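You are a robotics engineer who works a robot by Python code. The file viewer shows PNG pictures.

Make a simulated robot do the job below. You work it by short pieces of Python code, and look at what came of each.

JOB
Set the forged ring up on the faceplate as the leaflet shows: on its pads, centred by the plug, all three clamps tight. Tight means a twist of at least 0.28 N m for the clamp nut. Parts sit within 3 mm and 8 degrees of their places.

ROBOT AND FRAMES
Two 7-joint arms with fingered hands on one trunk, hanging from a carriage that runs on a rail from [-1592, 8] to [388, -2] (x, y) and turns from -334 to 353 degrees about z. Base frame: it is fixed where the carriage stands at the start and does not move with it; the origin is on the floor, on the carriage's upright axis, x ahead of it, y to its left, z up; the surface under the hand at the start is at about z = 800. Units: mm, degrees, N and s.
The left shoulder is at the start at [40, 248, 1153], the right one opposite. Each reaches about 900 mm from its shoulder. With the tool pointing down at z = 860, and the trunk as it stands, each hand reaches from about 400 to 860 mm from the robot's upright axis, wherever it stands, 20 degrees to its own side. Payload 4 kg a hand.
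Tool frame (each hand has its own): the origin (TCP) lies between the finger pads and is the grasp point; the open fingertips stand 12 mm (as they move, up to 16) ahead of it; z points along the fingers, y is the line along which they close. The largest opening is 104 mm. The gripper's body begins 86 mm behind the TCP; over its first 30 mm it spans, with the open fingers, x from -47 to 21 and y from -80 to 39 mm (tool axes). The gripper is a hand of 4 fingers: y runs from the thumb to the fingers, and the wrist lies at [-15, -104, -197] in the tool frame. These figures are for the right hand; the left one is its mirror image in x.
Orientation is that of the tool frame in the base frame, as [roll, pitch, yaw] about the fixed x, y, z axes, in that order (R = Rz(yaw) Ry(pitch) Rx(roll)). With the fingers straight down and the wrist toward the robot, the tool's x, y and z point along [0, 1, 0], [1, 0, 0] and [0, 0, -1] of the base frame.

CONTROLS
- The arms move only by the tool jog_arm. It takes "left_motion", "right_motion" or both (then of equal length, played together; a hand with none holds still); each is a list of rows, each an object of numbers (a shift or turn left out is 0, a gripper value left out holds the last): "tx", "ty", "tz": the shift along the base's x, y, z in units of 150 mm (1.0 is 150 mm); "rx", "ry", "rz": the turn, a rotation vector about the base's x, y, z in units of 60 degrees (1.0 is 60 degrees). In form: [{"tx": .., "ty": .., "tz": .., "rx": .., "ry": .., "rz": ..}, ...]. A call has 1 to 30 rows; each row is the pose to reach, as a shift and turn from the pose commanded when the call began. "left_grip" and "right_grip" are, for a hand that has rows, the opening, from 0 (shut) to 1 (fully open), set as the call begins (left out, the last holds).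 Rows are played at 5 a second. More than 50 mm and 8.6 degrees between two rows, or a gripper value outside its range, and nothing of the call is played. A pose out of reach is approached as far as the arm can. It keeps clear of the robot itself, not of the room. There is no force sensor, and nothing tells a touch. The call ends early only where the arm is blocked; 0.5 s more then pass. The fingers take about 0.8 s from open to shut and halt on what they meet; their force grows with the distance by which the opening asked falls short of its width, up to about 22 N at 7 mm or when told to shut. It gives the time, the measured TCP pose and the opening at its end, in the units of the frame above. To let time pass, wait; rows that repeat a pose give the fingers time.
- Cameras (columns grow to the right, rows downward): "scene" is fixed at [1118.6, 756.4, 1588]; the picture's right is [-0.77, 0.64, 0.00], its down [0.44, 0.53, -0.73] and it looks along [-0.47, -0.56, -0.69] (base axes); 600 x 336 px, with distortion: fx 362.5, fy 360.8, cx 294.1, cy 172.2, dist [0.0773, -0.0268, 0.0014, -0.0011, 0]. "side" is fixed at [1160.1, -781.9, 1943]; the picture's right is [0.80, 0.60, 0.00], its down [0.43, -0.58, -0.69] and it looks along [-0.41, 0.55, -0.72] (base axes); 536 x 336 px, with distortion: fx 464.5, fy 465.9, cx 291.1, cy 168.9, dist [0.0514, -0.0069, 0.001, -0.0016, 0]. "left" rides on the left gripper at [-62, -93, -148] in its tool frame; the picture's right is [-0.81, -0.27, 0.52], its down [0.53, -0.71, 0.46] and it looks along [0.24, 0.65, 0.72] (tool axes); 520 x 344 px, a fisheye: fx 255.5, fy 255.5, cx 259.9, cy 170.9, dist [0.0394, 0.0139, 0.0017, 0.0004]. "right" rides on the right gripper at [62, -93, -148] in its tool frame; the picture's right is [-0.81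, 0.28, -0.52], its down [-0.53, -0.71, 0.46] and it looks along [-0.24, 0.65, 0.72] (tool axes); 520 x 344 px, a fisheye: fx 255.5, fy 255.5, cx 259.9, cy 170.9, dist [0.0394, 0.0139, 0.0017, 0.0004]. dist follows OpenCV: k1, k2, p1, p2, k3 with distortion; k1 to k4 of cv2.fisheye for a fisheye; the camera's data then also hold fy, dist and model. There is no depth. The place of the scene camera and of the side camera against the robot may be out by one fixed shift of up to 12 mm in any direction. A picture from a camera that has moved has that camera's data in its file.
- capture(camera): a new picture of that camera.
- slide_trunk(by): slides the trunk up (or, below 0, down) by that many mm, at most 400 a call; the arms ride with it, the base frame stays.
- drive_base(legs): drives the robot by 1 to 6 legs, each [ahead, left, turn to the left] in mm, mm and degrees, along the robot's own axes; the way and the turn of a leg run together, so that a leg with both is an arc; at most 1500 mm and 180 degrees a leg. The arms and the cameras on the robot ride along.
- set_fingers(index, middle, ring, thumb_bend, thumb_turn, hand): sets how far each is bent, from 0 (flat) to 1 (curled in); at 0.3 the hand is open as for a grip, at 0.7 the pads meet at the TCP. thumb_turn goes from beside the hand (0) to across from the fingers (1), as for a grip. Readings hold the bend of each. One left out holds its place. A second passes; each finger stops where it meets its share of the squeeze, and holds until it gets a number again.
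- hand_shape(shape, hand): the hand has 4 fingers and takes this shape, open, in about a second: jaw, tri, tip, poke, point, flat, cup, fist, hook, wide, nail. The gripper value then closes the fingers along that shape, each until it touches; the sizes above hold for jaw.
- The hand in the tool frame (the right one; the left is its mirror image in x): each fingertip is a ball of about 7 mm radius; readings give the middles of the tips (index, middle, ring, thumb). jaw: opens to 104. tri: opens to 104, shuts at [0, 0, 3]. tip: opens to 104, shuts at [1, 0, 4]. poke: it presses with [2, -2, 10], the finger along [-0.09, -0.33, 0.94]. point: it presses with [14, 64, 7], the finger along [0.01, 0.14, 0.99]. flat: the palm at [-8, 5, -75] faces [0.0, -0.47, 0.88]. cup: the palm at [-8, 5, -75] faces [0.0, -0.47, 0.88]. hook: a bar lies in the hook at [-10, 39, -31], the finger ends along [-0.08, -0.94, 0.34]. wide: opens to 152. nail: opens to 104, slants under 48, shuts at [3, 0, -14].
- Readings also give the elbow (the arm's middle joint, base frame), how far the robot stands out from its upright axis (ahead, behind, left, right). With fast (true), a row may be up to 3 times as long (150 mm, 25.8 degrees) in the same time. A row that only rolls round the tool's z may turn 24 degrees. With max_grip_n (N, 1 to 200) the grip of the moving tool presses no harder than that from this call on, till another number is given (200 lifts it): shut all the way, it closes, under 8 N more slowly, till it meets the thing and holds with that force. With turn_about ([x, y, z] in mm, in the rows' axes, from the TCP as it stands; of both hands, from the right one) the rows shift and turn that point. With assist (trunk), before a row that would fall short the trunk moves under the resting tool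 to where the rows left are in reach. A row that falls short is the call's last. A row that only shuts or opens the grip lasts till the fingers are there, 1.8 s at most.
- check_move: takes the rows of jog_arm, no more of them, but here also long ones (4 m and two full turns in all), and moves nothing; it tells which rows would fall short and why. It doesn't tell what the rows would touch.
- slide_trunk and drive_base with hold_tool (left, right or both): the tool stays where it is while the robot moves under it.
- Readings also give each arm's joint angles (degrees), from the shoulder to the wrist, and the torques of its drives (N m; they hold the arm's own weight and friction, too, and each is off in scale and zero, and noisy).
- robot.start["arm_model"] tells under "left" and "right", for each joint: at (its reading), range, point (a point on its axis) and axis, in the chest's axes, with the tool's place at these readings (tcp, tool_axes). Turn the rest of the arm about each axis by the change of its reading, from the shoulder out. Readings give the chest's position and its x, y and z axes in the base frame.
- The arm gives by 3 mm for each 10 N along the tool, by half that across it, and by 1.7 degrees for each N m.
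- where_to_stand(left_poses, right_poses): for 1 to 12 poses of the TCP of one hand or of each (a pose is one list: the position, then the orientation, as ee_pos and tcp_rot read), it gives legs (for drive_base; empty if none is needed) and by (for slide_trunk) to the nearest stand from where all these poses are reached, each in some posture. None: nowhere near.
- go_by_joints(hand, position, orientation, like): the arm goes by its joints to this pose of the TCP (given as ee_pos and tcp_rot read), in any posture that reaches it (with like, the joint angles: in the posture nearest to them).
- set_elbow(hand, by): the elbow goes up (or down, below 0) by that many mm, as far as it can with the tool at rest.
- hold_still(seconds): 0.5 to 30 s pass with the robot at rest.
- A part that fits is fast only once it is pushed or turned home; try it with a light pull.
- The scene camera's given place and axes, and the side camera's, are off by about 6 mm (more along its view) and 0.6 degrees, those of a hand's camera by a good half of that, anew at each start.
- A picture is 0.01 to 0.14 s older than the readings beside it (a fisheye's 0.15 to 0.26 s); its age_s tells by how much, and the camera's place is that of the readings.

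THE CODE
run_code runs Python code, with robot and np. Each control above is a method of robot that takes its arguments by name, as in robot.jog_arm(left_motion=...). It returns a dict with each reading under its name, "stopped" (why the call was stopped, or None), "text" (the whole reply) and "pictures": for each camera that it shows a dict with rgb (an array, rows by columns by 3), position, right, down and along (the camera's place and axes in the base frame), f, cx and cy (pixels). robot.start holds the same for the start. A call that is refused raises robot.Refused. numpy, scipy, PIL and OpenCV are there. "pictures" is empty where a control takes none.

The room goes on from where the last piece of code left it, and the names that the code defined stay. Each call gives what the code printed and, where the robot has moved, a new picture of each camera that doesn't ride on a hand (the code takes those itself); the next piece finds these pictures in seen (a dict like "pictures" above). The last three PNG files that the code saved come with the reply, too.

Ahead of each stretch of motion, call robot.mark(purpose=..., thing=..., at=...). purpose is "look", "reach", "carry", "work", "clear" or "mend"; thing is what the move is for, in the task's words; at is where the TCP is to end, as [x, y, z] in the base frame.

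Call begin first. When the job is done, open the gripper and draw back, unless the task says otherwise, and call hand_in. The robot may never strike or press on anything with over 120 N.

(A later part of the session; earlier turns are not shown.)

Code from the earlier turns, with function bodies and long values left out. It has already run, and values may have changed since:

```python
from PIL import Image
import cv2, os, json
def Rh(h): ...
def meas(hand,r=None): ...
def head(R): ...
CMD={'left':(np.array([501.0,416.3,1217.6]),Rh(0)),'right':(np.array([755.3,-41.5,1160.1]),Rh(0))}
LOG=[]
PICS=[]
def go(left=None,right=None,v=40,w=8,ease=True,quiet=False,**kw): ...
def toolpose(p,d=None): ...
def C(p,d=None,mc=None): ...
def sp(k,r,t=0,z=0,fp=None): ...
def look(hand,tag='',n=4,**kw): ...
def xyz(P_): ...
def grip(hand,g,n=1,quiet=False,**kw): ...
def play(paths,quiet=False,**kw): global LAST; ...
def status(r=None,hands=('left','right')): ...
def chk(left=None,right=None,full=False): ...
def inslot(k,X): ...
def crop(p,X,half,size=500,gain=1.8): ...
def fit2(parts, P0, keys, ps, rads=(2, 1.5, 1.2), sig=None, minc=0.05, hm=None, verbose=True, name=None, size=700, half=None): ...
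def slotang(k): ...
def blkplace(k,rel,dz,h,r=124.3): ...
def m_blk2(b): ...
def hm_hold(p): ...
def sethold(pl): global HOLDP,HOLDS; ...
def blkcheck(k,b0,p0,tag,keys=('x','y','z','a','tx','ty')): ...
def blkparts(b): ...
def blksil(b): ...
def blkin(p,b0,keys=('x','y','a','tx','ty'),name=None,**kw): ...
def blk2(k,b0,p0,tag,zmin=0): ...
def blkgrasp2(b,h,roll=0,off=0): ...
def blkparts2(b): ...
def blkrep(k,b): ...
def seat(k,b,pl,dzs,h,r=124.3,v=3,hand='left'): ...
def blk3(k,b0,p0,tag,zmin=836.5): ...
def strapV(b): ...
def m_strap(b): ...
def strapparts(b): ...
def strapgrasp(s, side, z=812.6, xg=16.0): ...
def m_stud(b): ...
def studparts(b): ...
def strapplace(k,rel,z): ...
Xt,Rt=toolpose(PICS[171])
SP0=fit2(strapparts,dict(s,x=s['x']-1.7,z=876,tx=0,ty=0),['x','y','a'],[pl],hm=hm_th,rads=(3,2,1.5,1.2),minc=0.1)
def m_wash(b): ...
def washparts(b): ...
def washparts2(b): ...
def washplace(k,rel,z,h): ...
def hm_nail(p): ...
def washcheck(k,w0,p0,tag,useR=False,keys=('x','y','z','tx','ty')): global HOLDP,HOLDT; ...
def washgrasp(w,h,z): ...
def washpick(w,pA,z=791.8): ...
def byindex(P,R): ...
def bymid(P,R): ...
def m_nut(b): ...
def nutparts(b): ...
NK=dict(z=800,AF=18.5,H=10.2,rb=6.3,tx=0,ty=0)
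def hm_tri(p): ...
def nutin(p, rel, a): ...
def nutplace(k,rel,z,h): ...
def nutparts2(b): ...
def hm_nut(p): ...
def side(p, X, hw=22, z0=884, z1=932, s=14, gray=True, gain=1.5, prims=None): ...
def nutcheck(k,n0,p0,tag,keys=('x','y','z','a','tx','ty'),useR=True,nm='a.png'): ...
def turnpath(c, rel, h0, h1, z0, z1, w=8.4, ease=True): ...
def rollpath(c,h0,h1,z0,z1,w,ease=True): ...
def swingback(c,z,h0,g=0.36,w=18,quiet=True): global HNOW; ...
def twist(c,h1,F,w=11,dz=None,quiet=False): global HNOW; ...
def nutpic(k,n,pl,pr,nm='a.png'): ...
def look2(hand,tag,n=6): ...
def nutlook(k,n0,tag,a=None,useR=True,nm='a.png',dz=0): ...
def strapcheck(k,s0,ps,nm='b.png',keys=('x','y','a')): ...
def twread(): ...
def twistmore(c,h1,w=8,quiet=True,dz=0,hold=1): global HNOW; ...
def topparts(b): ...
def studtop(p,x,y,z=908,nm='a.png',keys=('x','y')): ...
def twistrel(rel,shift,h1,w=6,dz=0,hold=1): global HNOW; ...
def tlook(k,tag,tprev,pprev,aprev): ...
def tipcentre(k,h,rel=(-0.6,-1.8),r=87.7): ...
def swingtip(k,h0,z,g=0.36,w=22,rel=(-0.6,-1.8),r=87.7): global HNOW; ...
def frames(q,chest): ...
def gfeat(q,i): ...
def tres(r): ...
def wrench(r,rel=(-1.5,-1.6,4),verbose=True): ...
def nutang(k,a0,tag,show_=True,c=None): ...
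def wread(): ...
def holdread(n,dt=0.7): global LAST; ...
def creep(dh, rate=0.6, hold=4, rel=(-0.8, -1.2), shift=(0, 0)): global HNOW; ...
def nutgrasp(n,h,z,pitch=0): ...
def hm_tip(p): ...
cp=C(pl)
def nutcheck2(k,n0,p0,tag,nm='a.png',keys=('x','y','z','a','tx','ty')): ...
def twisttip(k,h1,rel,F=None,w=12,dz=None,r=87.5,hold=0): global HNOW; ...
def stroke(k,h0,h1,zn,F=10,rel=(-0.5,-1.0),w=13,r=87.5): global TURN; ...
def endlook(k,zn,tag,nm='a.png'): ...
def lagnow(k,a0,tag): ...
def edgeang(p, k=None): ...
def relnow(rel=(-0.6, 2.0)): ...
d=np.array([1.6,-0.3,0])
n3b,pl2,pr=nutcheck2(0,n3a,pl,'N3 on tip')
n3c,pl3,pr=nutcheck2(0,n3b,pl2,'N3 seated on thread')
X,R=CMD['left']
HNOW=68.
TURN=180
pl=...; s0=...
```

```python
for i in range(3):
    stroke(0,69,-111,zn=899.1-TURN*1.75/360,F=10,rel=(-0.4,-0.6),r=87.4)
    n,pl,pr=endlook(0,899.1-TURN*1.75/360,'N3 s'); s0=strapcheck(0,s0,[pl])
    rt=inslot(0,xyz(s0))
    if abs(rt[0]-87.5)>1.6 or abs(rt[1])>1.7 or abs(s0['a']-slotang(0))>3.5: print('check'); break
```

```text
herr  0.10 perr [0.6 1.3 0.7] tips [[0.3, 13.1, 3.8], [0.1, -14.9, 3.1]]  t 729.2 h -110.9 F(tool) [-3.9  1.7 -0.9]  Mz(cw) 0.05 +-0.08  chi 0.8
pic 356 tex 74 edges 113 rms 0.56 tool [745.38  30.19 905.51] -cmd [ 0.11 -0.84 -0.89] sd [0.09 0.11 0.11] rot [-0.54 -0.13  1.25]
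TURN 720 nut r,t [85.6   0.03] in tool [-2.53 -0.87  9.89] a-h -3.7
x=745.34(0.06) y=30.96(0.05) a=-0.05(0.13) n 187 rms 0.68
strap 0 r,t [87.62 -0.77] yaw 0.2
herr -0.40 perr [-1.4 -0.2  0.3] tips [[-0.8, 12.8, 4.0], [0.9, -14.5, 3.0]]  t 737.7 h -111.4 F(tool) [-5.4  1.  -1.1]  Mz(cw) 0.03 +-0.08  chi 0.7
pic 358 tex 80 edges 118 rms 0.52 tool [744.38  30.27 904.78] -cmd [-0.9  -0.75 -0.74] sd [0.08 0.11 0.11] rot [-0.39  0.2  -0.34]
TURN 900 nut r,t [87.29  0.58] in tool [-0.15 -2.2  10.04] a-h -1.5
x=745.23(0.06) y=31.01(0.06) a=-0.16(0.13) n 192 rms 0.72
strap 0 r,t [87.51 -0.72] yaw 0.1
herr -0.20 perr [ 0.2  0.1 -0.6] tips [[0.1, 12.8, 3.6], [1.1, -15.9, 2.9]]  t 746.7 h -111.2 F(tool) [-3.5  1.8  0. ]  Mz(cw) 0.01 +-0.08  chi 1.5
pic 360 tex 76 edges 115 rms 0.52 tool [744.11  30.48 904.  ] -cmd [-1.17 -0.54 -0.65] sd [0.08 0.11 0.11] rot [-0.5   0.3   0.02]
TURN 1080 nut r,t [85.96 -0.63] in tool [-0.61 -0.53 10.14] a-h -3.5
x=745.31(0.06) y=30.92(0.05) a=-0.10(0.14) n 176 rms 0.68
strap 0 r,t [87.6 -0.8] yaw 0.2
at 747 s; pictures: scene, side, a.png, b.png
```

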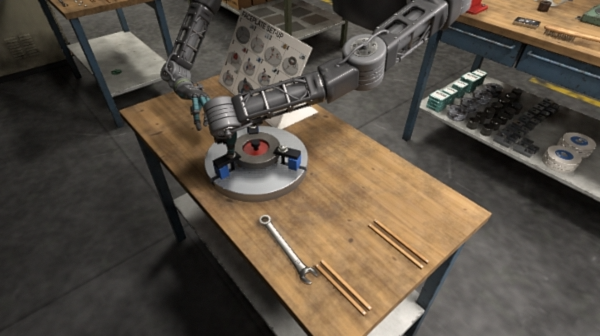

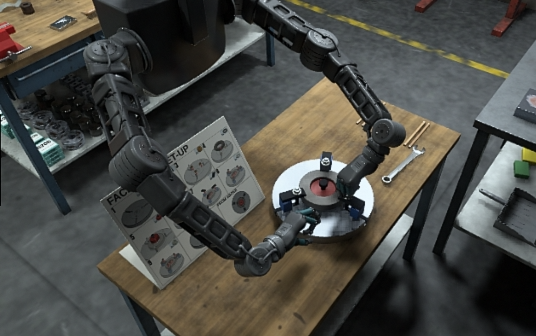

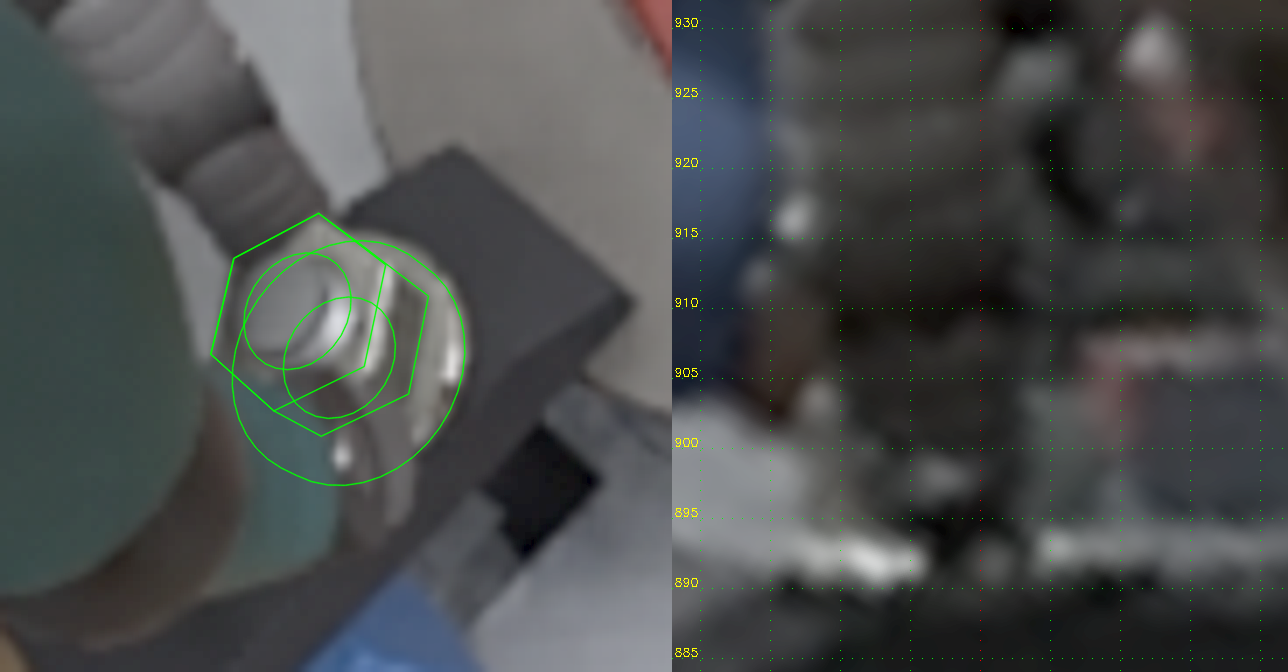

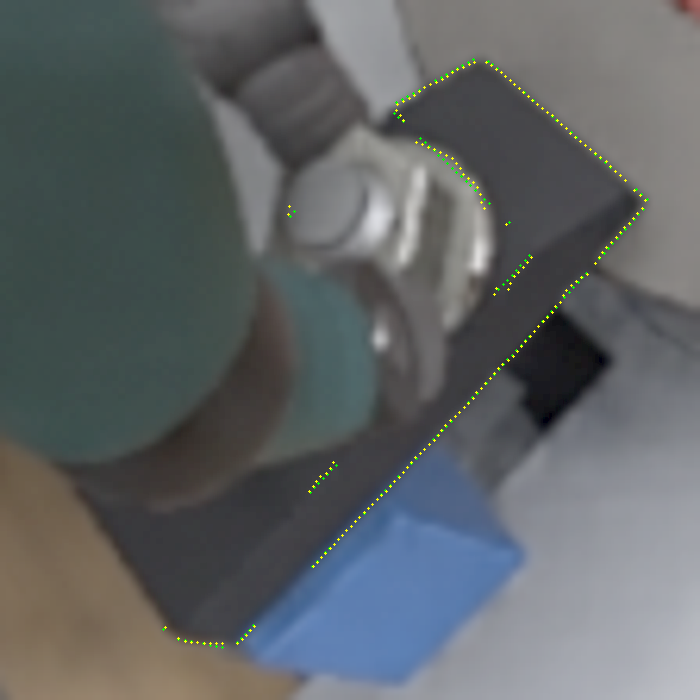

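```python
stroke(0,69,-111,zn=899.1-TURN*1.75/360,F=10,rel=(-0.4,-0.8),r=87.7)
n,pl,pr=endlook(0,892.9,'N3 s'); s0=strapcheck(0,s0,[pl])
```

```text
herr  0.10 perr [-1.3  1.4  1.9] tips [[-0.6, 11.1, 3.6], [-0.2, -14.0, 1.4]]  t 755.4 h -110.9 F(tool) [-1.6 -0.1  0.6]  Mz(cw) -0.06 +-0.08  chi 2.1
pic 362 tex 48 edges 111 rms 0.59 tool [744.33  29.69 903.14] -cmd [-1.17 -1.15 -1.06] sd [0.11 0.12 0.13] rot [-0.14  0.18  1.08]
TURN 1260 nut r,t [87.34  0.76] in tool [-0.24 -2.91 10.24] a-h 1.9
x=745.37(0.06) y=30.92(0.05) a=-0.16(0.14) n 181 rms 0.68
strap 0 r,t [87.66 -0.81] yaw 0.1
at 755 s; pictures: scene, side, a.png, b.png
```

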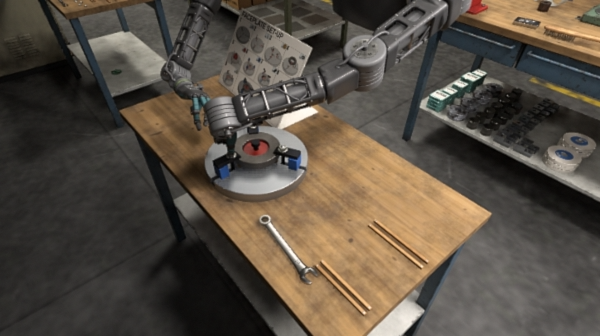

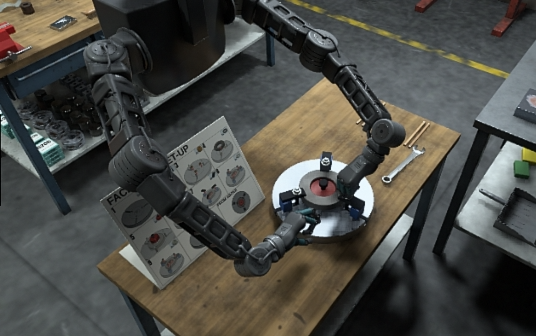

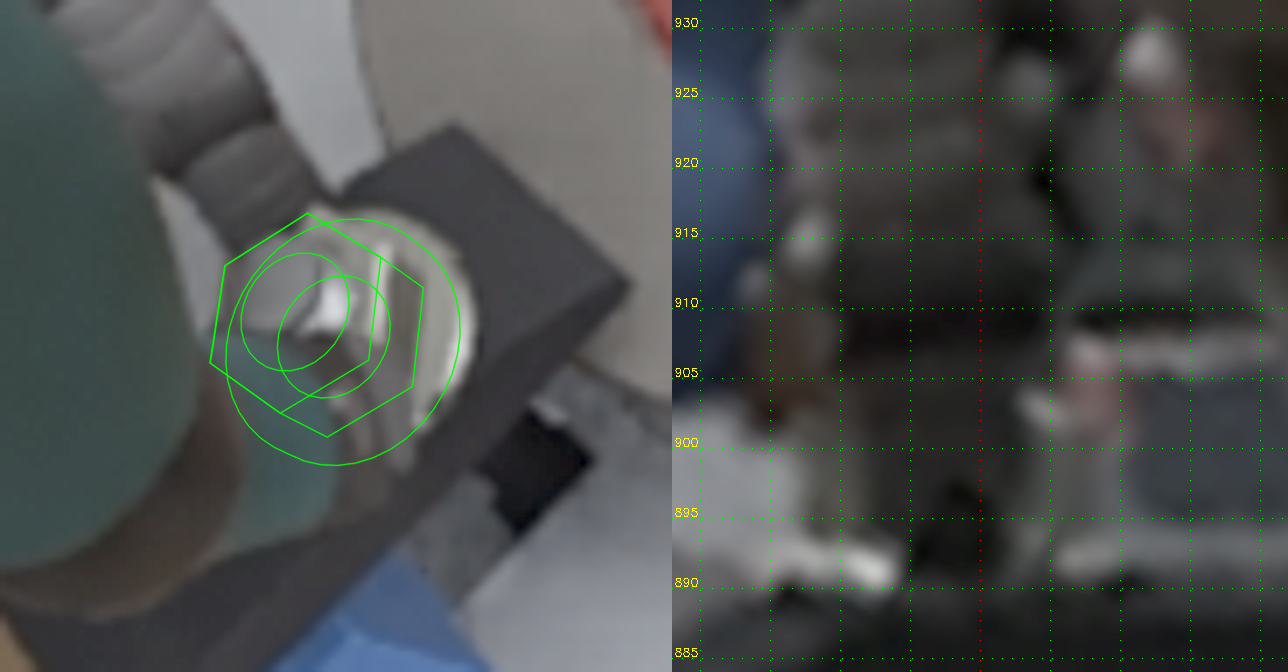

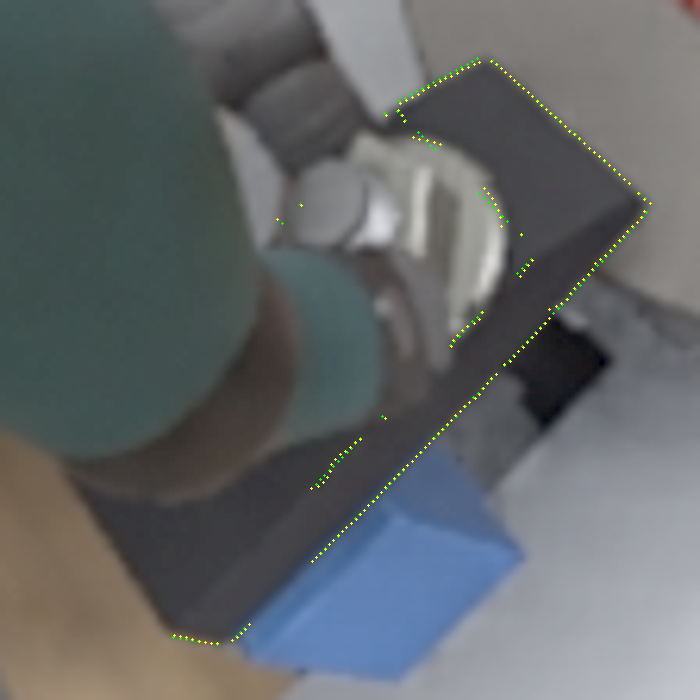

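```python
stroke(0,70,-58,zn=893.9,F=200,rel=(-0.4,-1.2),r=87.7,w=11)
n,pl,im,lag=lagnow(0,HNOW+3,'N3 pre'); s0=strapcheck(0,s0,[pl]); Image.fromarray(im).save('a.png'); print(TURN,lag)
```

```text
herr -0.10 perr [ 1.1  0.2 -1. ] tips [[-1.1, 10.4, 3.6], [-1.9, -13.3, 1.2]]  t 763.8 h -58.1 F(tool) [-4.3 -1.3 -0.2]  Mz(cw) 0.13 +-0.09  chi 2.7
pic 364 tex 89 edges 65 rms 0.60 tool [747.96  30.51 903.68] -cmd [ 1.57 -0.41 -0.52] sd [0.16 0.09 0.12] rot [-0.25  0.01  0.27]
nut r,t [87.38 -0.65] in tool [-2.09 -2.05] a -51.0 a-h 6.8
x=745.75(0.07) y=30.70(0.08) a=-0.48(0.32) n 132 rms 0.74
strap 0 r,t [88.04 -1.03] yaw -0.2
1388 6.752098246331187
at 764 s; pictures: scene, side, b.png, a.png
```

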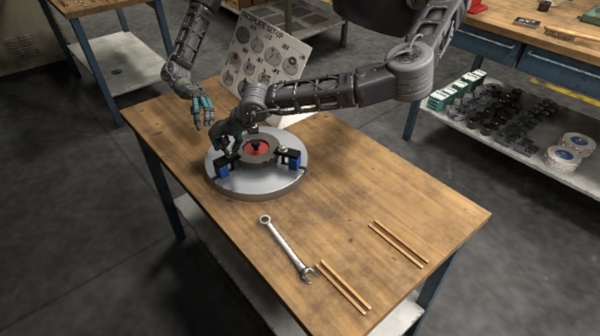

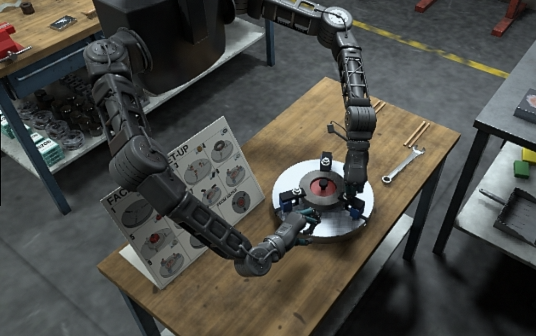

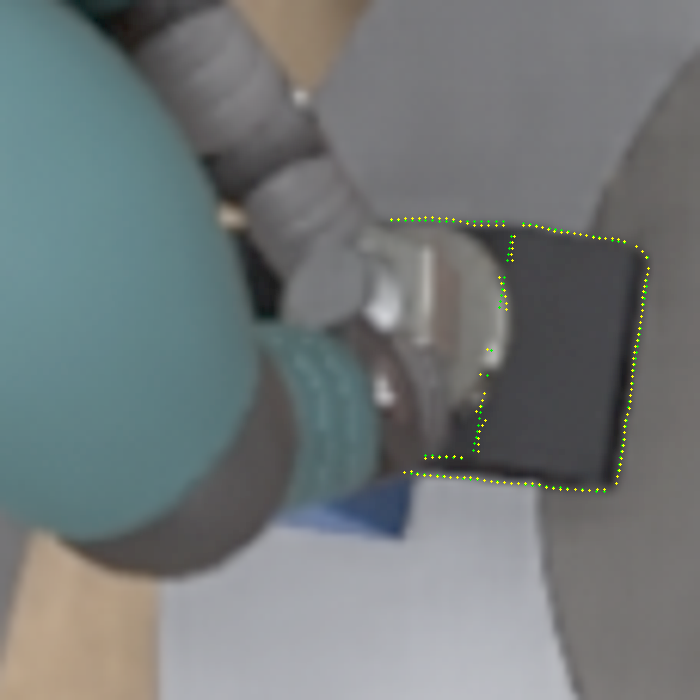

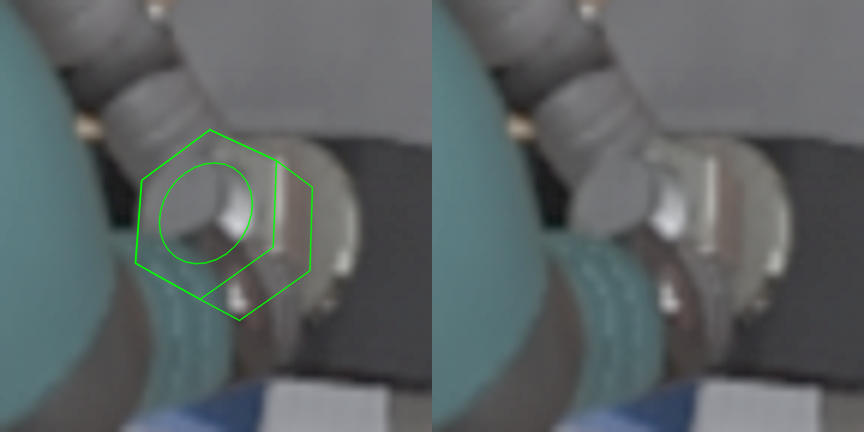

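```python
for L in LOG:
    r=L['r']
    if 'left_fingertips' in r and 600<r['time_s'] and r['left_opening']<20 and 'left' in L['moved'] and L['cmd']['left'][0][2]<906:
        t=np.array(r['left_fingertips'])[[0,3]]; w=wrench(r,verbose=False)
        print('%.1f h %.1f z %.1f'%(r['time_s'],head(L['cmd']['left'][1]),L['cmd']['left'][0][2]),t.tolist(),'gap %.1f'%(t[0,1]-t[1,1]),'open',r['left_opening'],'Mz %.2f'%-w[5],'Fx %.1f'%(meas('left',r)[1].T@w[:3])[0])
for p in PICS[318:337]:
    if p['cam']=='left': print(p['id'],p['tag'],np.round(toolpose(p)[0],1),'h %.1f'%head(p['cmd'][1]),p['tips'][[0,3]].tolist())
```

```text
603.8 h 158.0 z 904.2 [[-1.4, 13.2, 3.9], [0.0, -16.1, 3.3]] gap 29.3 open 14.3 Mz 0.07 Fx 0.1
613.3 h -142.0 z 904.2 [[-1.0, 12.6, 4.1], [-1.1, -15.2, 2.9]] gap 27.8 open 11.8 Mz 0.03 Fx 0.7
616.2 h 158.0 z 904.2 [[-0.5, 13.3, 3.7], [-2.1, -14.8, 2.7]] gap 28.1 open 11.9 Mz 0.11 Fx 1.0
622.6 h -12.0 z 904.5 [[0.2, 11.7, 4.2], [0.3, -16.0, 2.2]] gap 27.7 open 16.0 Mz 0.01 Fx 1.0
627.3 h -42.0 z 904.5 [[-0.8, 12.4, 3.8], [-1.4, -15.3, 2.3]] gap 27.7 open 13.5 Mz 0.03 Fx 0.2
630.0 h -52.0 z 904.5 [[-0.8, 12.4, 3.8], [-0.7, -14.8, 1.5]] gap 27.2 open 13.6 Mz 0.11 Fx 0.1
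633.5 h -65.3 z 904.5 [[-0.8, 12.4, 3.8], [-1.0, -16.6, 1.9]] gap 29.0 open 13.6 Mz 0.18 Fx 0.7
637.0 h -79.0 z 904.5 [[-0.8, 12.4, 3.8], [0.7, -15.4, 1.8]] gap 27.8 open 13.6 Mz 0.16 Fx -0.1
639.3 h -84.0 z 904.5 [[-1.3, 12.5, 3.8], [-1.0, -16.0, 1.5]] gap 28.5 open 13.6 Mz 0.24 Fx 1.4
639.8 h -84.0 z 904.5 [[-1.3, 12.5, 3.8], [-1.0, -16.0, 1.5]] gap 28.5 open 13.6 Mz 0.30 Fx 1.7
640.3 h -84.0 z 904.5 [[-1.3, 12.5, 3.8], [-1.0, -16.0, 1.5]] gap 28.5 open 13.6 Mz 0.26 Fx 1.2
642.1 h -86.0 z 904.5 [[-1.3, 12.5, 3.8], [-1.4, -16.0, 3.5]] gap 28.5 open 13.6 Mz 0.27 Fx 0.6
642.6 h -86.0 z 904.5 [[-1.3, 12.5, 3.8], [-1.4, -16.0, 3.5]] gap 28.5 open 13.6 Mz 0.30 Fx 1.0
643.1 h -86.0 z 904.5 [[-1.3, 12.5, 3.8], [-1.4, -16.0, 3.5]] gap 28.5 open 13.6 Mz 0.29 Fx 0.5
645.4 h -90.0 z 904.5 [[-1.3, 12.5, 3.8], [-1.4, -16.0, 3.5]] gap 28.5 open 13.4 Mz 0.20 Fx 0.2
645.9 h -90.0 z 904.5 [[-1.3, 12.5, 3.8], [-1.4, -16.0, 3.5]] gap 28.5 open 13.4 Mz 0.33 Fx 0.7
646.4 h -90.0 z 904.5 [[-1.3, 12.5, 3.8], [-1.4, -16.0, 3.5]] gap 28.5 open 13.5 Mz 0.27 Fx 0.6
648.4 h -93.5 z 904.5 [[-1.3, 12.5, 3.8], [0.6, -15.8, 3.2]] gap 28.3 open 13.5 Mz 0.39 Fx 0.4
648.9 h -93.5 z 904.5 [[-1.3, 12.5, 3.8], [0.6, -15.8, 3.2]] gap 28.3 open 13.5 Mz 0.33 Fx 0.3
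651.2 h -97.0 z 904.5 [[-2.9, 0.1, -0.4], [6.5, 6.6, -5.9]] gap -6.5 open 7.0 Mz 0.13 Fx -4.3
652.0 h -97.0 z 904.5 [[-2.9, 0.1, -0.4], [6.5, 6.6, -5.9]] gap -6.5 open 7.0 Mz 0.07 Fx -4.4
665.9 h -78.0 z 904.6 [[-1.0, 12.0, 4.0], [-1.2, -15.0, 3.7]] gap 27.0 open 14.5 Mz -0.05 Fx -1.0
669.1 h -87.0 z 904.6 [[0.5, 16.0, 3.7], [-1.8, -11.4, 1.9]] gap 27.4 open 15.1 Mz 0.17 Fx -5.1
669.7 h -87.0 z 904.6 [[0.5, 16.0, 3.7], [-1.8, -11.4, 1.9]] gap 27.4 open 14.1 Mz 0.12 Fx -4.6
670.3 h -87.0 z 904.6 [[0.5, 16.0, 3.7], [-1.8, -11.4, 1.9]] gap 27.4 open 14.6 Mz 0.13 Fx -4.5
670.9 h -87.0 z 904.6 [[0.5, 16.0, 3.7], [-0.6, -11.6, 2.1]] gap 27.6 open 14.7 Mz 0.14 Fx -4.1
674.0 h -93.0 z 904.6 [[0.5, 16.0, 3.7], [-0.9, -13.4, 1.9]] gap 29.4 open 14.6 Mz 0.23 Fx -4.1
674.6 h -93.0 z 904.6 [[0.5, 16.0, 3.7], [-0.9, -13.4, 1.9]] gap 29.4 open 14.7 Mz 0.29 Fx -4.4
675.2 h -93.0 z 904.6 [[0.5, 16.0, 3.7], [-0.9, -13.4, 1.9]] gap 29.4 open 15.0 Mz 0.26 Fx -4.2
677.5 h -93.5 z 904.6 [[-1.3, 13.3, 3.2], [-0.8, -16.1, 2.7]] gap 29.4 open 15.2 Mz 0.25 Fx 0.4
678.1 h -93.5 z 904.6 [[-1.3, 13.3, 3.2], [-0.8, -16.1, 2.7]] gap 29.4 open 15.1 Mz 0.28 Fx -0.1
678.7 h -93.5 z 904.6 [[-1.3, 13.3, 3.2], [-0.8, -16.1, 2.7]] gap 29.4 open 15.1 Mz 0.25 Fx 0.1
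679.3 h -93.5 z 904.6 [[-1.3, 13.3, 3.2], [-0.8, -16.1, 2.7]] gap 29.4 open 15.1 Mz 0.23 Fx 0.3
679.9 h -93.5 z 904.6 [[-1.3, 13.3, 3.2], [-0.8, -16.1, 2.7]] gap 29.4 open 15.1 Mz 0.20 Fx -0.1
689.1 h 70.0 z 811.6 [[-0.4, 18.6, 4.8], [-0.7, -16.1, 2.4]] gap 34.7 open 17.8 Mz -0.05 Fx 0.4
690.3 h 70.0 z 812.8 [[0.6, 15.1, 4.6], [-0.3, -13.9, 3.1]] gap 29.0 open 11.8 Mz 0.06 Fx 0.6
691.6 h 70.0 z 834.8 [[0.6, 15.1, 4.6], [-0.3, -13.9, 3.1]] gap 29.0 open 11.7 Mz -0.01 Fx 0.6
737.7 h -111.0 z 905.5 [[-0.8, 12.8, 4.0], [0.9, -14.5, 3.0]] gap 27.3 open 14.5 Mz 0.03 Fx -5.4
746.7 h -111.0 z 904.6 [[0.1, 12.8, 3.6], [1.1, -15.9, 2.9]] gap 28.7 open 14.3 Mz 0.01 Fx -3.5
755.4 h -111.0 z 904.2 [[-0.6, 11.1, 3.6], [-0.2, -14.0, 1.4]] gap 25.1 open 12.0 Mz -0.06 Fx -1.6
763.8 h -58.0 z 904.2 [[-1.1, 10.4, 3.6], [-1.9, -13.3, 1.2]] gap 23.7 open 9.2 Mz 0.13 Fx -4.3
319 N2 stroke6 [612.5 107.2 903.5] h -142.0 [[-1.0, 12.6, 4.1], [-1.1, -15.2, 2.9]]
321 N2 stroke6b [612.6 108.8 903.4] h 158.0 [[-0.5, 13.3, 3.7], [-2.1, -14.8, 2.7]]
323 N2 bite1 [615.  107.9 903.6] h -42.0 [[-0.8, 12.4, 3.8], [-1.4, -15.3, 2.3]]
324 N2 bite [614.8 107.7 903.6] h -52.0 [[-0.8, 12.4, 3.8], [-0.7, -14.8, 1.5]]
325 N2 bite [614.5 107.3 903.6] h -65.3 [[-0.8, 12.4, 3.8], [-1.0, -16.6, 1.9]]
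326 N2 bite [613.8 107.  903.7] h -79.0 [[-0.8, 12.4, 3.8], [0.7, -15.4, 1.8]]
327 N2 bite5 [614.4 107.1 903.7] h -84.0 [[-1.3, 12.5, 3.8], [-1.0, -16.0, 1.5]]
328 N2 bite6 [614.4 107.  903.7] h -86.0 [[-1.3, 12.5, 3.8], [-1.4, -16.0, 3.5]]
329 N2 bite7 [614.2 107.  903.8] h -90.0 [[-1.3, 12.5, 3.8], [-1.4, -16.0, 3.5]]
330 N2 bite8 [614.  107.2 903.7] h -93.5 [[-1.3, 12.5, 3.8], [0.6, -15.8, 3.2]]
331 N2 bite8 [616.9  98.8 907.8] h -97.0 [[-2.9, 0.1, -0.4], [6.5, 6.6, -5.9]]
333 N2 released [613.4 107.1 922.6] h -97.0 [[0.5, 26.7, 4.4], [0.5, -27.4, 2.3]]
334 N2 lean1 [614.1 111.1 904.1] h -87.0 [[0.5, 16.0, 3.7], [-0.6, -11.6, 2.1]]
335 N2 lean2 [613.9 110.7 904.4] h -93.0 [[0.5, 16.0, 3.7], [-0.9, -13.4, 1.9]]
336 N2 peak [614.4 107.4 904. ] h -93.5 [[-1.3, 13.3, 3.2], [-0.8, -16.1, 2.7]]
at 764 s; pictures: none, as the robot has not moved
```

```python
pr=look('right','N3 pre',n=8,verbose=False)
ims=[crop(PICS[i],toolpose(PICS[i])[0]+toolpose(PICS[i])[1]@np.array([-0.5,-1.5,3]),34,480,1.5) for i in (323,360,362,364)]
ims2=[side(PICS[i],[745.2,31.4],hw=24,z0=884,z1=932,s=10,gray=False) for i in (361,363)]+[side(pr,[745.2,31.4],hw=24,z0=884,z1=932,s=10,gray=False)]
Image.fromarray(np.vstack([np.hstack(ims[:2]),np.hstack(ims[2:])])).save('a.png'); Image.fromarray(np.hstack(ims2)).save('b.png')
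```

```text
at 764 s; pictures: a.png, b.png
```

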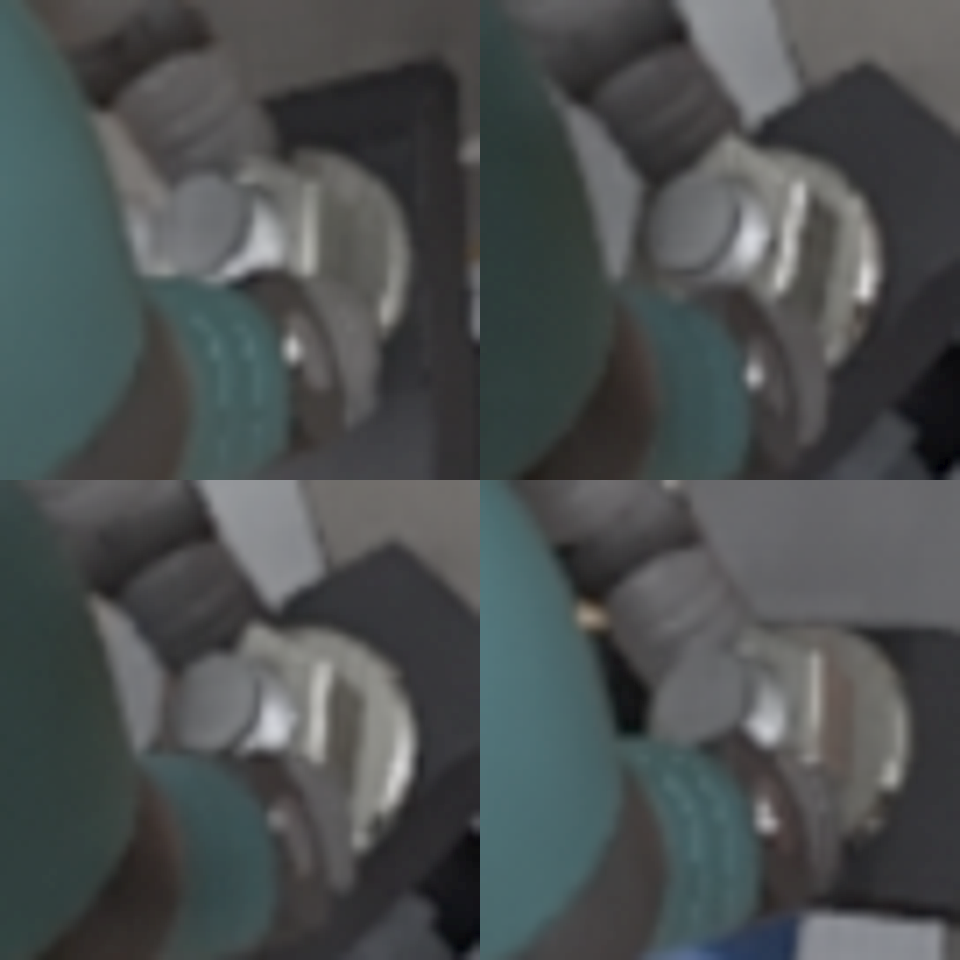

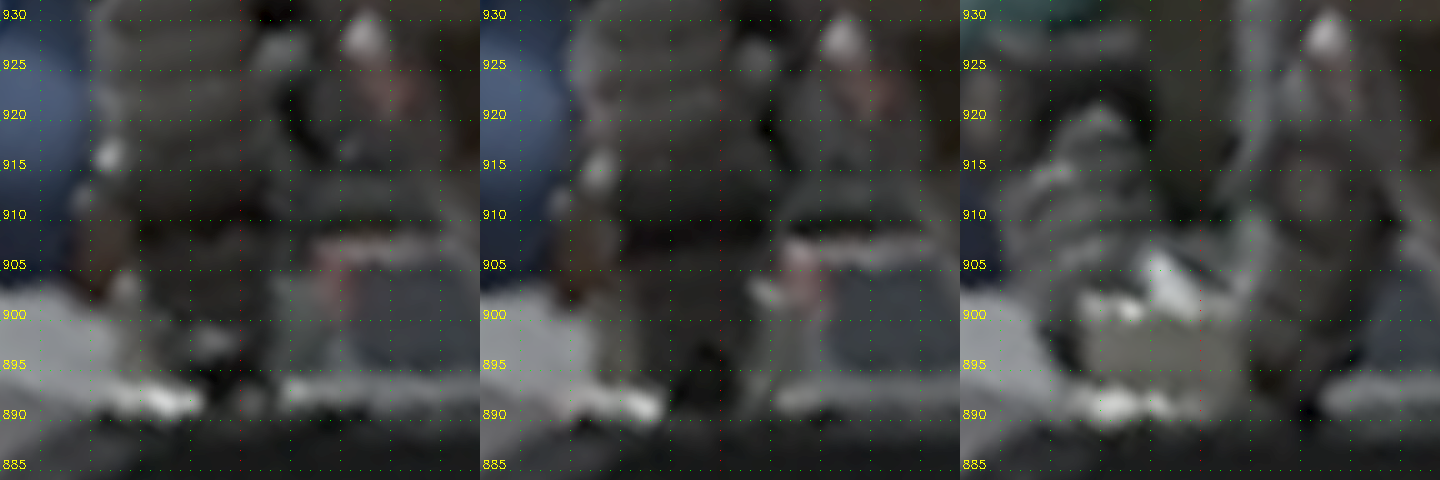

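```python
twistrel((-1.0,-1.5),(-0.5,0.3),-104,w=8,dz=-0.2,hold=0); TURN+=46; wread()
n,pl,im,lag=lagnow(0,HNOW+7,'N3 pre2'); s0=strapcheck(0,s0,[pl]); Image.fromarray(np.hstack([im,cv2.resize(edgeang(pl),(336,432))])).save('a.png'); print(TURN,lag)
```

```text
h -104 herr 0.20 tq [13.99, 0.37, 0.82, -0.48, -1.22, -0.05, 0.04] tips [[-2.5, 4.9, 2.5], [9.3, -1.5, -59.7], [-2.7, -10.6, 1.7]] open 5.7
herr  0.20 perr [ 2.1  3.3 -7. ] tips [[-2.5, 4.9, 2.5], [-2.7, -10.6, 1.7]]  t 765.7 h -103.8 F(tool) [-0.5 -0.9 14. ]  Mz(cw) 0.11 +-0.08  chi 2.0
pic 366 tex 1 edges 100 rms 0.76 tool [746.4  27.4 910.5] -cmd [ 1.54 -2.87  6.5 ] sd [0.23 0.17 0.21] rot [-0.69 -0.09  0.93]
nut r,t [86.8  -0.41] in tool [-2.8 -3.6] a -102.4 a-h 0.7
x=745.65(0.07) y=31.50(0.05) a=-0.93(0.14) n 198 rms 0.76
strap 0 r,t [87.93 -0.23] yaw -0.6
1434 0.7045149981626224
at 766 s; pictures: scene, side, b.png, a.png
```

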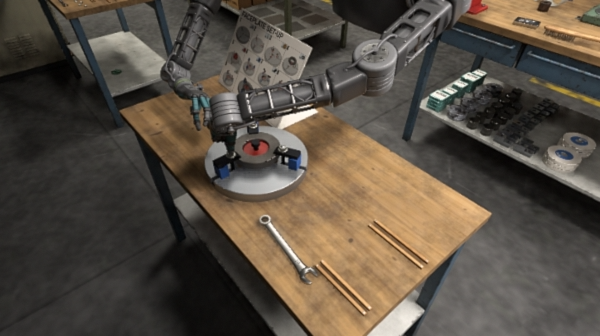

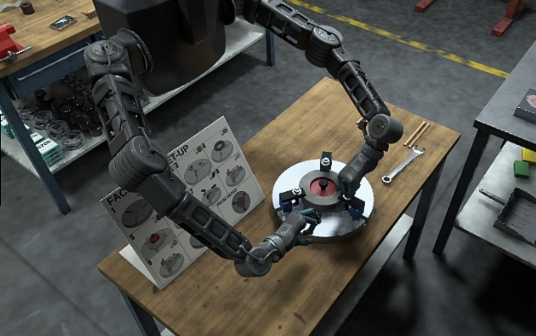

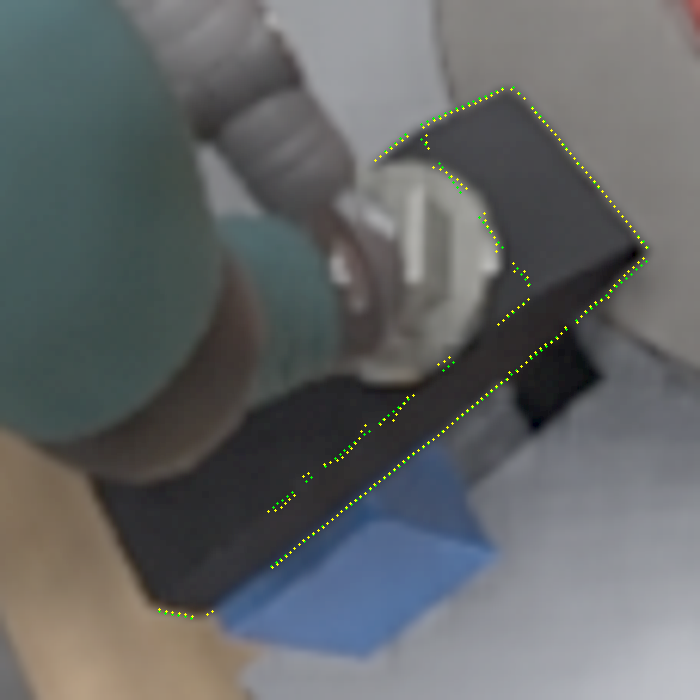

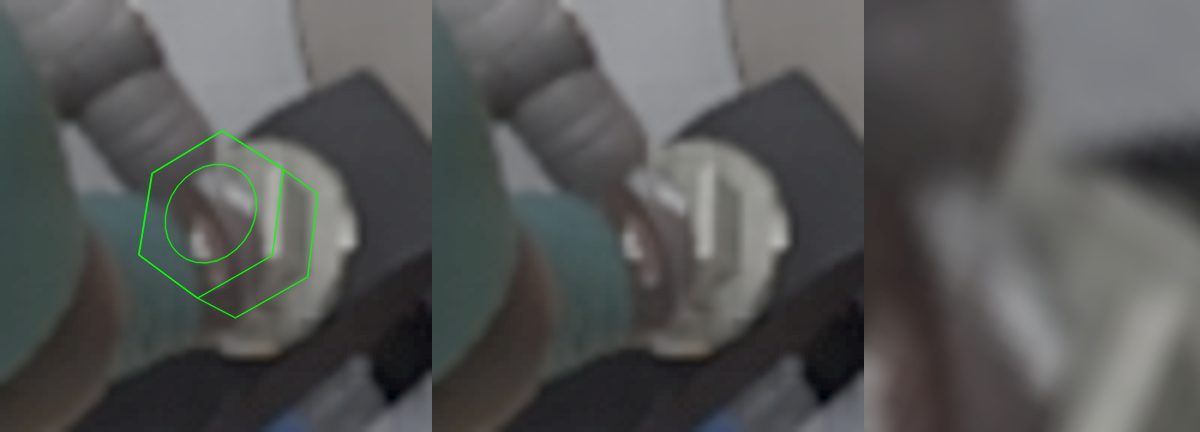

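```python
robot.mark(purpose='mend',thing='third clamp nut',at=[745,32,912.])
X,R=CMD['left']
play({'left':[(X+[1,-2,5],R),(X+[1.2,-2.5,9],R)]},True)
grip('left',0.36,quiet=True)
swingtip(0,20,914,g=0.36,w=20,rel=(-0.4,-1.2),r=87.5); status(hands=['left'])
n,pl,im=nutang(0,20,'N3 open',c=sp(0,87.3,-0.2,0)); 
res=[]
for a0 in (0,15,30,45):
    nn=fit2(nutparts2,dict(NK,x=n['x'],y=n['y'],z=892.9,a=a0),['x','y','a'],[pl],hm=hm_nut,rads=(2.5,1.5,1.2),sig=dict(x=1,y=1,a=15)); res.append(nn)
Image.fromarray(im).save('a.png'); s0=strapcheck(0,s0,[pl])
pr=look('right','N3 open',n=8,verbose=False); Image.fromarray(side(pr,[745.2,31.4],hw=24,z0=884,z1=932,s=14,gray=False)).save('c.png')
```

```text
t 770.1 left [744.8  33.  913.2] h 19.8 open 38.7 err [-1.41  0.49 -0.8 ] [ 0.03 -0.09 -0.2 ] 
     q [68.0, 16.6, -84.0, 80.2, 32.3, -82.7, 86.9] elb [459.0, 311.0, 1147.0] chest [121.7, -0.9, 1261.9] 
     tips [[-0.2, 25.8, 3.9], [9.0, -4.2, -47.2], [25.1, -6.7, -55.7], [-0.6, -26.9, 3.3]] turn [130.0, -70.0]
pic 367 tex 54 edges 81 rms 0.70 tool [745.26  33.39 913.79] -cmd [-0.95  0.88 -0.21] sd [0.14 0.11 0.09] rot [-0.04 -0.27 -0.14]
nut r,t [87.09 -0.46] in tool [-1.79 -1.23] a 22.6 a-h 2.7
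x=744.86(0.07) y=31.08(0.08) a=17.32(1.14) n 136 rms 0.94
x=744.81(0.07) y=31.28(0.07) a=22.43(1.14) n 157 rms 0.99
x=744.81(0.07) y=31.27(0.07) a=22.58(1.14) n 156 rms 0.99
x=744.74(0.07) y=30.91(0.09) a=30.47(1.23) n 133 rms 1.05
x=745.01(0.08) y=31.61(0.05) a=-0.01(0.12) n 252 rms 0.82
strap 0 r,t [87.29 -0.12] yaw 0.3
at 770 s; pictures: scene, side, a.png, b.png, c.png
```

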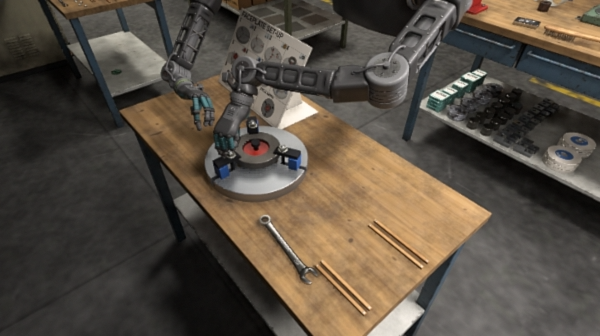

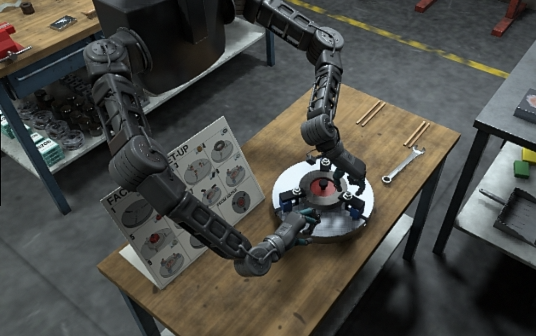

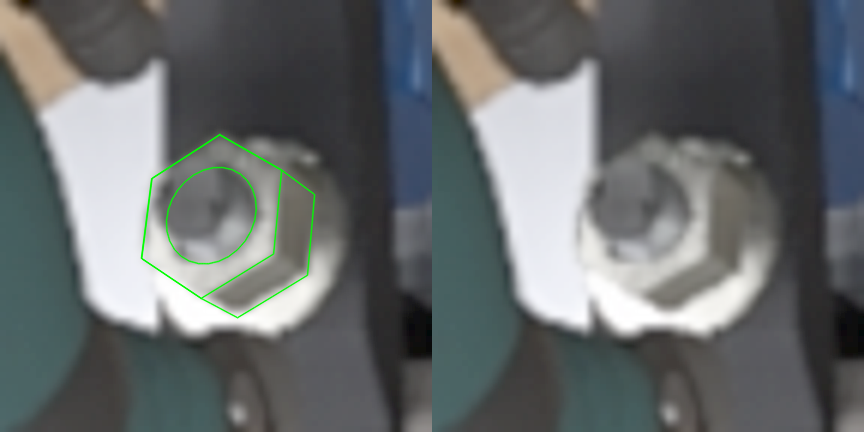

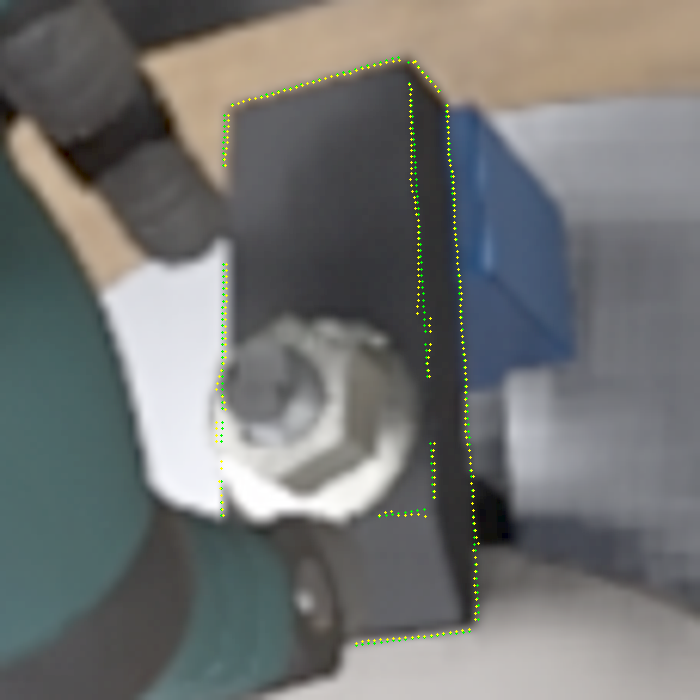

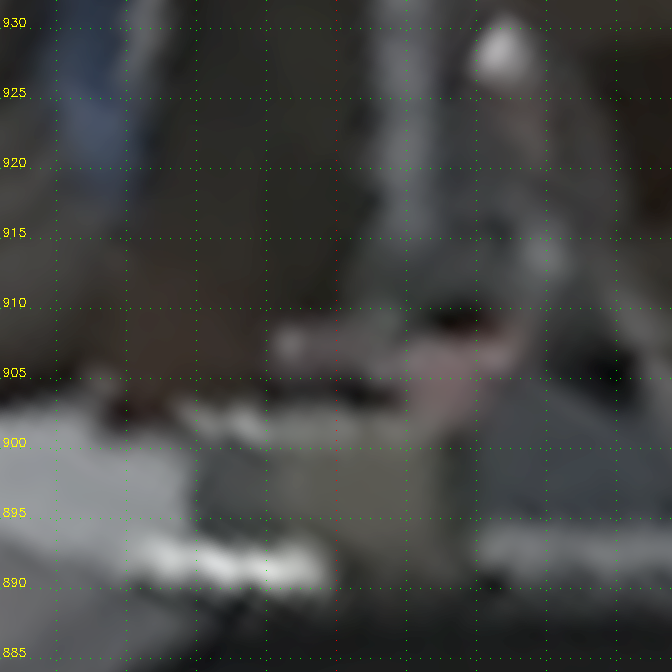

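```python
robot.mark(purpose='work',thing='third clamp nut',at=[745.5,31.5,903.4])
X,R=CMD['left']; Xn=np.array([X[0]+0.5,X[1]-1.3,903.3]); R=Rh(22)
go(left=[(Xn,R,5)],quiet=True,left_grip=0.33); HNOW=22.
grip('left',0,max_grip_n=200,quiet=True); wread()
n,pl,im,lag=lagnow(0,22.5,'N3 regrip'); Image.fromarray(np.hstack([im,cv2.resize(edgeang(pl),(336,432))])).save('a.png')
```

```text
herr -0.20 perr [ 0.5 -0.5 -2.6] tips [[-0.7, 10.3, 3.4], [1.5, -11.1, 4.9]]  t 773.0 h 21.8 F(tool) [-0.3  1.4  6.6]  Mz(cw) 0.10 +-0.08  chi 2.2
pic 369 tex 45 edges 74 rms 0.67 tool [746.39  31.   905.28] -cmd [-0.32 -0.22  1.98] sd [0.14 0.11 0.1 ] rot [ 0.02 -0.3  -0.14]
nut r,t [87.88 -0.12] in tool [ 0.88 -0.58] a 14.8 a-h -7.1
at 774 s; pictures: scene, side, a.png
```

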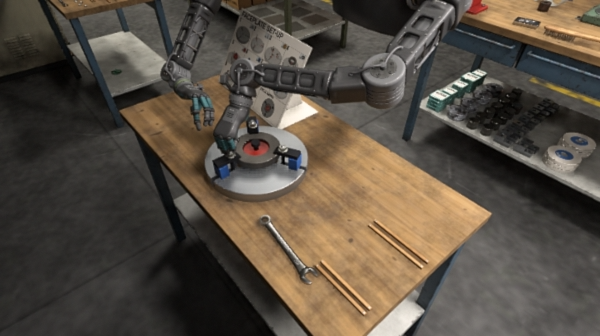

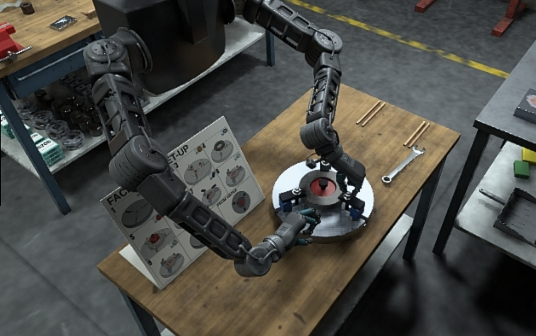

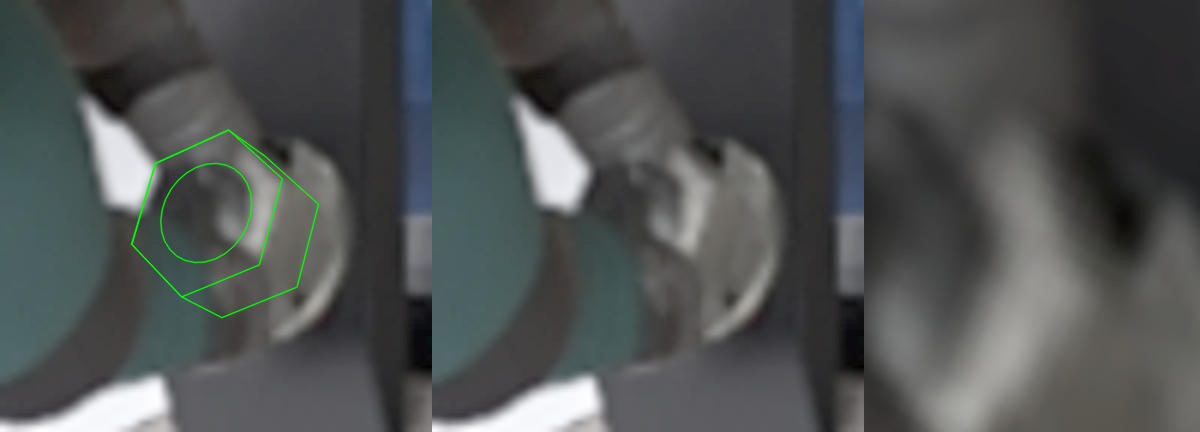

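```python
pr=look('right','N3 regrip',n=16,verbose=True)
im=side(pr,[745.2,31.4],hw=34,z0=880,z1=935,s=16,gray=False,gain=1.9)
cp=C(pr); d=np.array([745.2,31.4])-cp['position'][:2]; print(cp['position'],d/np.linalg.norm(d))
Xt,Rt=toolpose(pl); u=np.array([d[1],-d[0]])/np.linalg.norm(d)
for t in pl['tips'][[0,3]]:
    W=Xt+Rt@t; print(W)
    # project onto the side plane
    ray=W-cp['position']; s_=np.linalg.norm(d)/(ray[:2]@(d/np.linalg.norm(d))); Q=cp['position']+ray*s_
    cv2.circle(im,(int(((Q[:2]-[745.2,31.4])@u+34)*16),int((935-Q[2])*16)),int(7*16*s_),(255,0,0),1)
Image.fromarray(im).save('a.png')
```

```text
pic 370 tex 20 edges 119 rms 0.94 tool [ 734.43 -138.21  898.95] -cmd [-0.57 -0.21  0.95] sd [0.18 0.2  0.09] rot [ 0.07  0.09 -0.07]
Traceback (most recent call last):
  File "code313", line 2, in <module>
    im=side(pr,[745.2,31.4],hw=34,z0=880,z1=935,s=16,gray=False,gain=1.9)
  File "code223", line 11, in side
    r=int((z1-z)*s); im[r,::10]=(0,255,0); cv2.putText(im,str(z),(2,r-2),0,0.4,(255,255,0),1)
                     ~~^^^^^^^^
IndexError: index 880 is out of bounds for axis 0 with size 880
at 774 s; pictures: none, as the robot has not moved
```

```python
im=side(pr,[745.2,31.4],hw=34,z0=879,z1=934,s=16,gray=False,gain=1.9)
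cp=C(pr); d=np.array([745.2,31.4])-cp['position'][:2]; print(cp['position'],d/np.linalg.norm(d))
Xt,Rt=toolpose(pl); u=np.array([d[1],-d[0]])/np.linalg.norm(d)
for t in pl['tips'][[0,3]]:
    W=Xt+Rt@t; print(W)
    ray=W-cp['position']; s_=np.linalg.norm(d)/(ray[:2]@(d/np.linalg.norm(d))); Q=cp['position']+ray*s_
    cv2.circle(im,(int(((Q[:2]-[745.2,31.4])@u+34)*16),int((934-Q[2])*16)),int(7*16*s_),(255,0,0),1)
Image.fromarray(im).save('a.png')
for L in LOG[-6:]:
    r=L['r']; print(r['time_s'],np.round(L['cmd']['left'][0],1),r['left_ee_pos'] if 'left_ee_pos' in r else meas('left',r)[0],np.array(r['left_fingertips'])[[0,3]].tolist(),r['left_opening'],[ (k,v) for k,v in r.items() if 'left' in k and 'bend' in k.lower() or 'left_fingers' in k])
```

```text
[ 644.17 -296.78  914.87] [0.29 0.96]
[756.23  34.18 901.93]
[735.55  28.26 900.32]
765.7 [744.9  30.3 904. ] [746.1, 26.6, 911.0] [[-2.5, 4.9, 2.5], [-2.7, -10.6, 1.7]] 5.7 [('left_bend', [0.71, 1.0, 1.0, 0.65, 1.0])]
766.3 [746.1  27.8 913. ] [745.9, 26.8, 911.3] [[-2.5, 4.9, 2.5], [-2.7, -10.6, 1.7]] 5.6 [('left_bend', [0.71, 1.0, 1.0, 0.66, 1.0])]
767.4 [746.1  27.8 913. ] [743.7, 27.4, 912.8] [[-0.2, 25.8, 3.9], [-0.6, -26.9, 3.3]] 39.1 [('left_bend', [0.55, 0.93, 0.95, 0.54, 1.0])]
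770.1 [746.2  32.5 914. ] [744.8, 33.0, 913.2] [[-0.2, 25.8, 3.9], [-0.6, -26.9, 3.3]] 38.7 [('left_bend', [0.55, 0.93, 0.95, 0.54, 1.0])]
771.4 [746.7  31.2 903.3] [745.7, 31.4, 904.2] [[-0.6, 23.9, 4.4], [0.1, -25.6, 3.0]] 33.7 [('left_bend', [0.56, 0.93, 0.95, 0.58, 1.0])]
773.0 [746.7  31.2 903.3] [746.0, 31.5, 905.9] [[-0.7, 10.3, 3.4], [1.5, -11.1, 4.9]] 3.3 [('left_bend', [0.66, 0.94, 0.97, 0.7, 1.0])]
at 774 s; pictures: a.png
```

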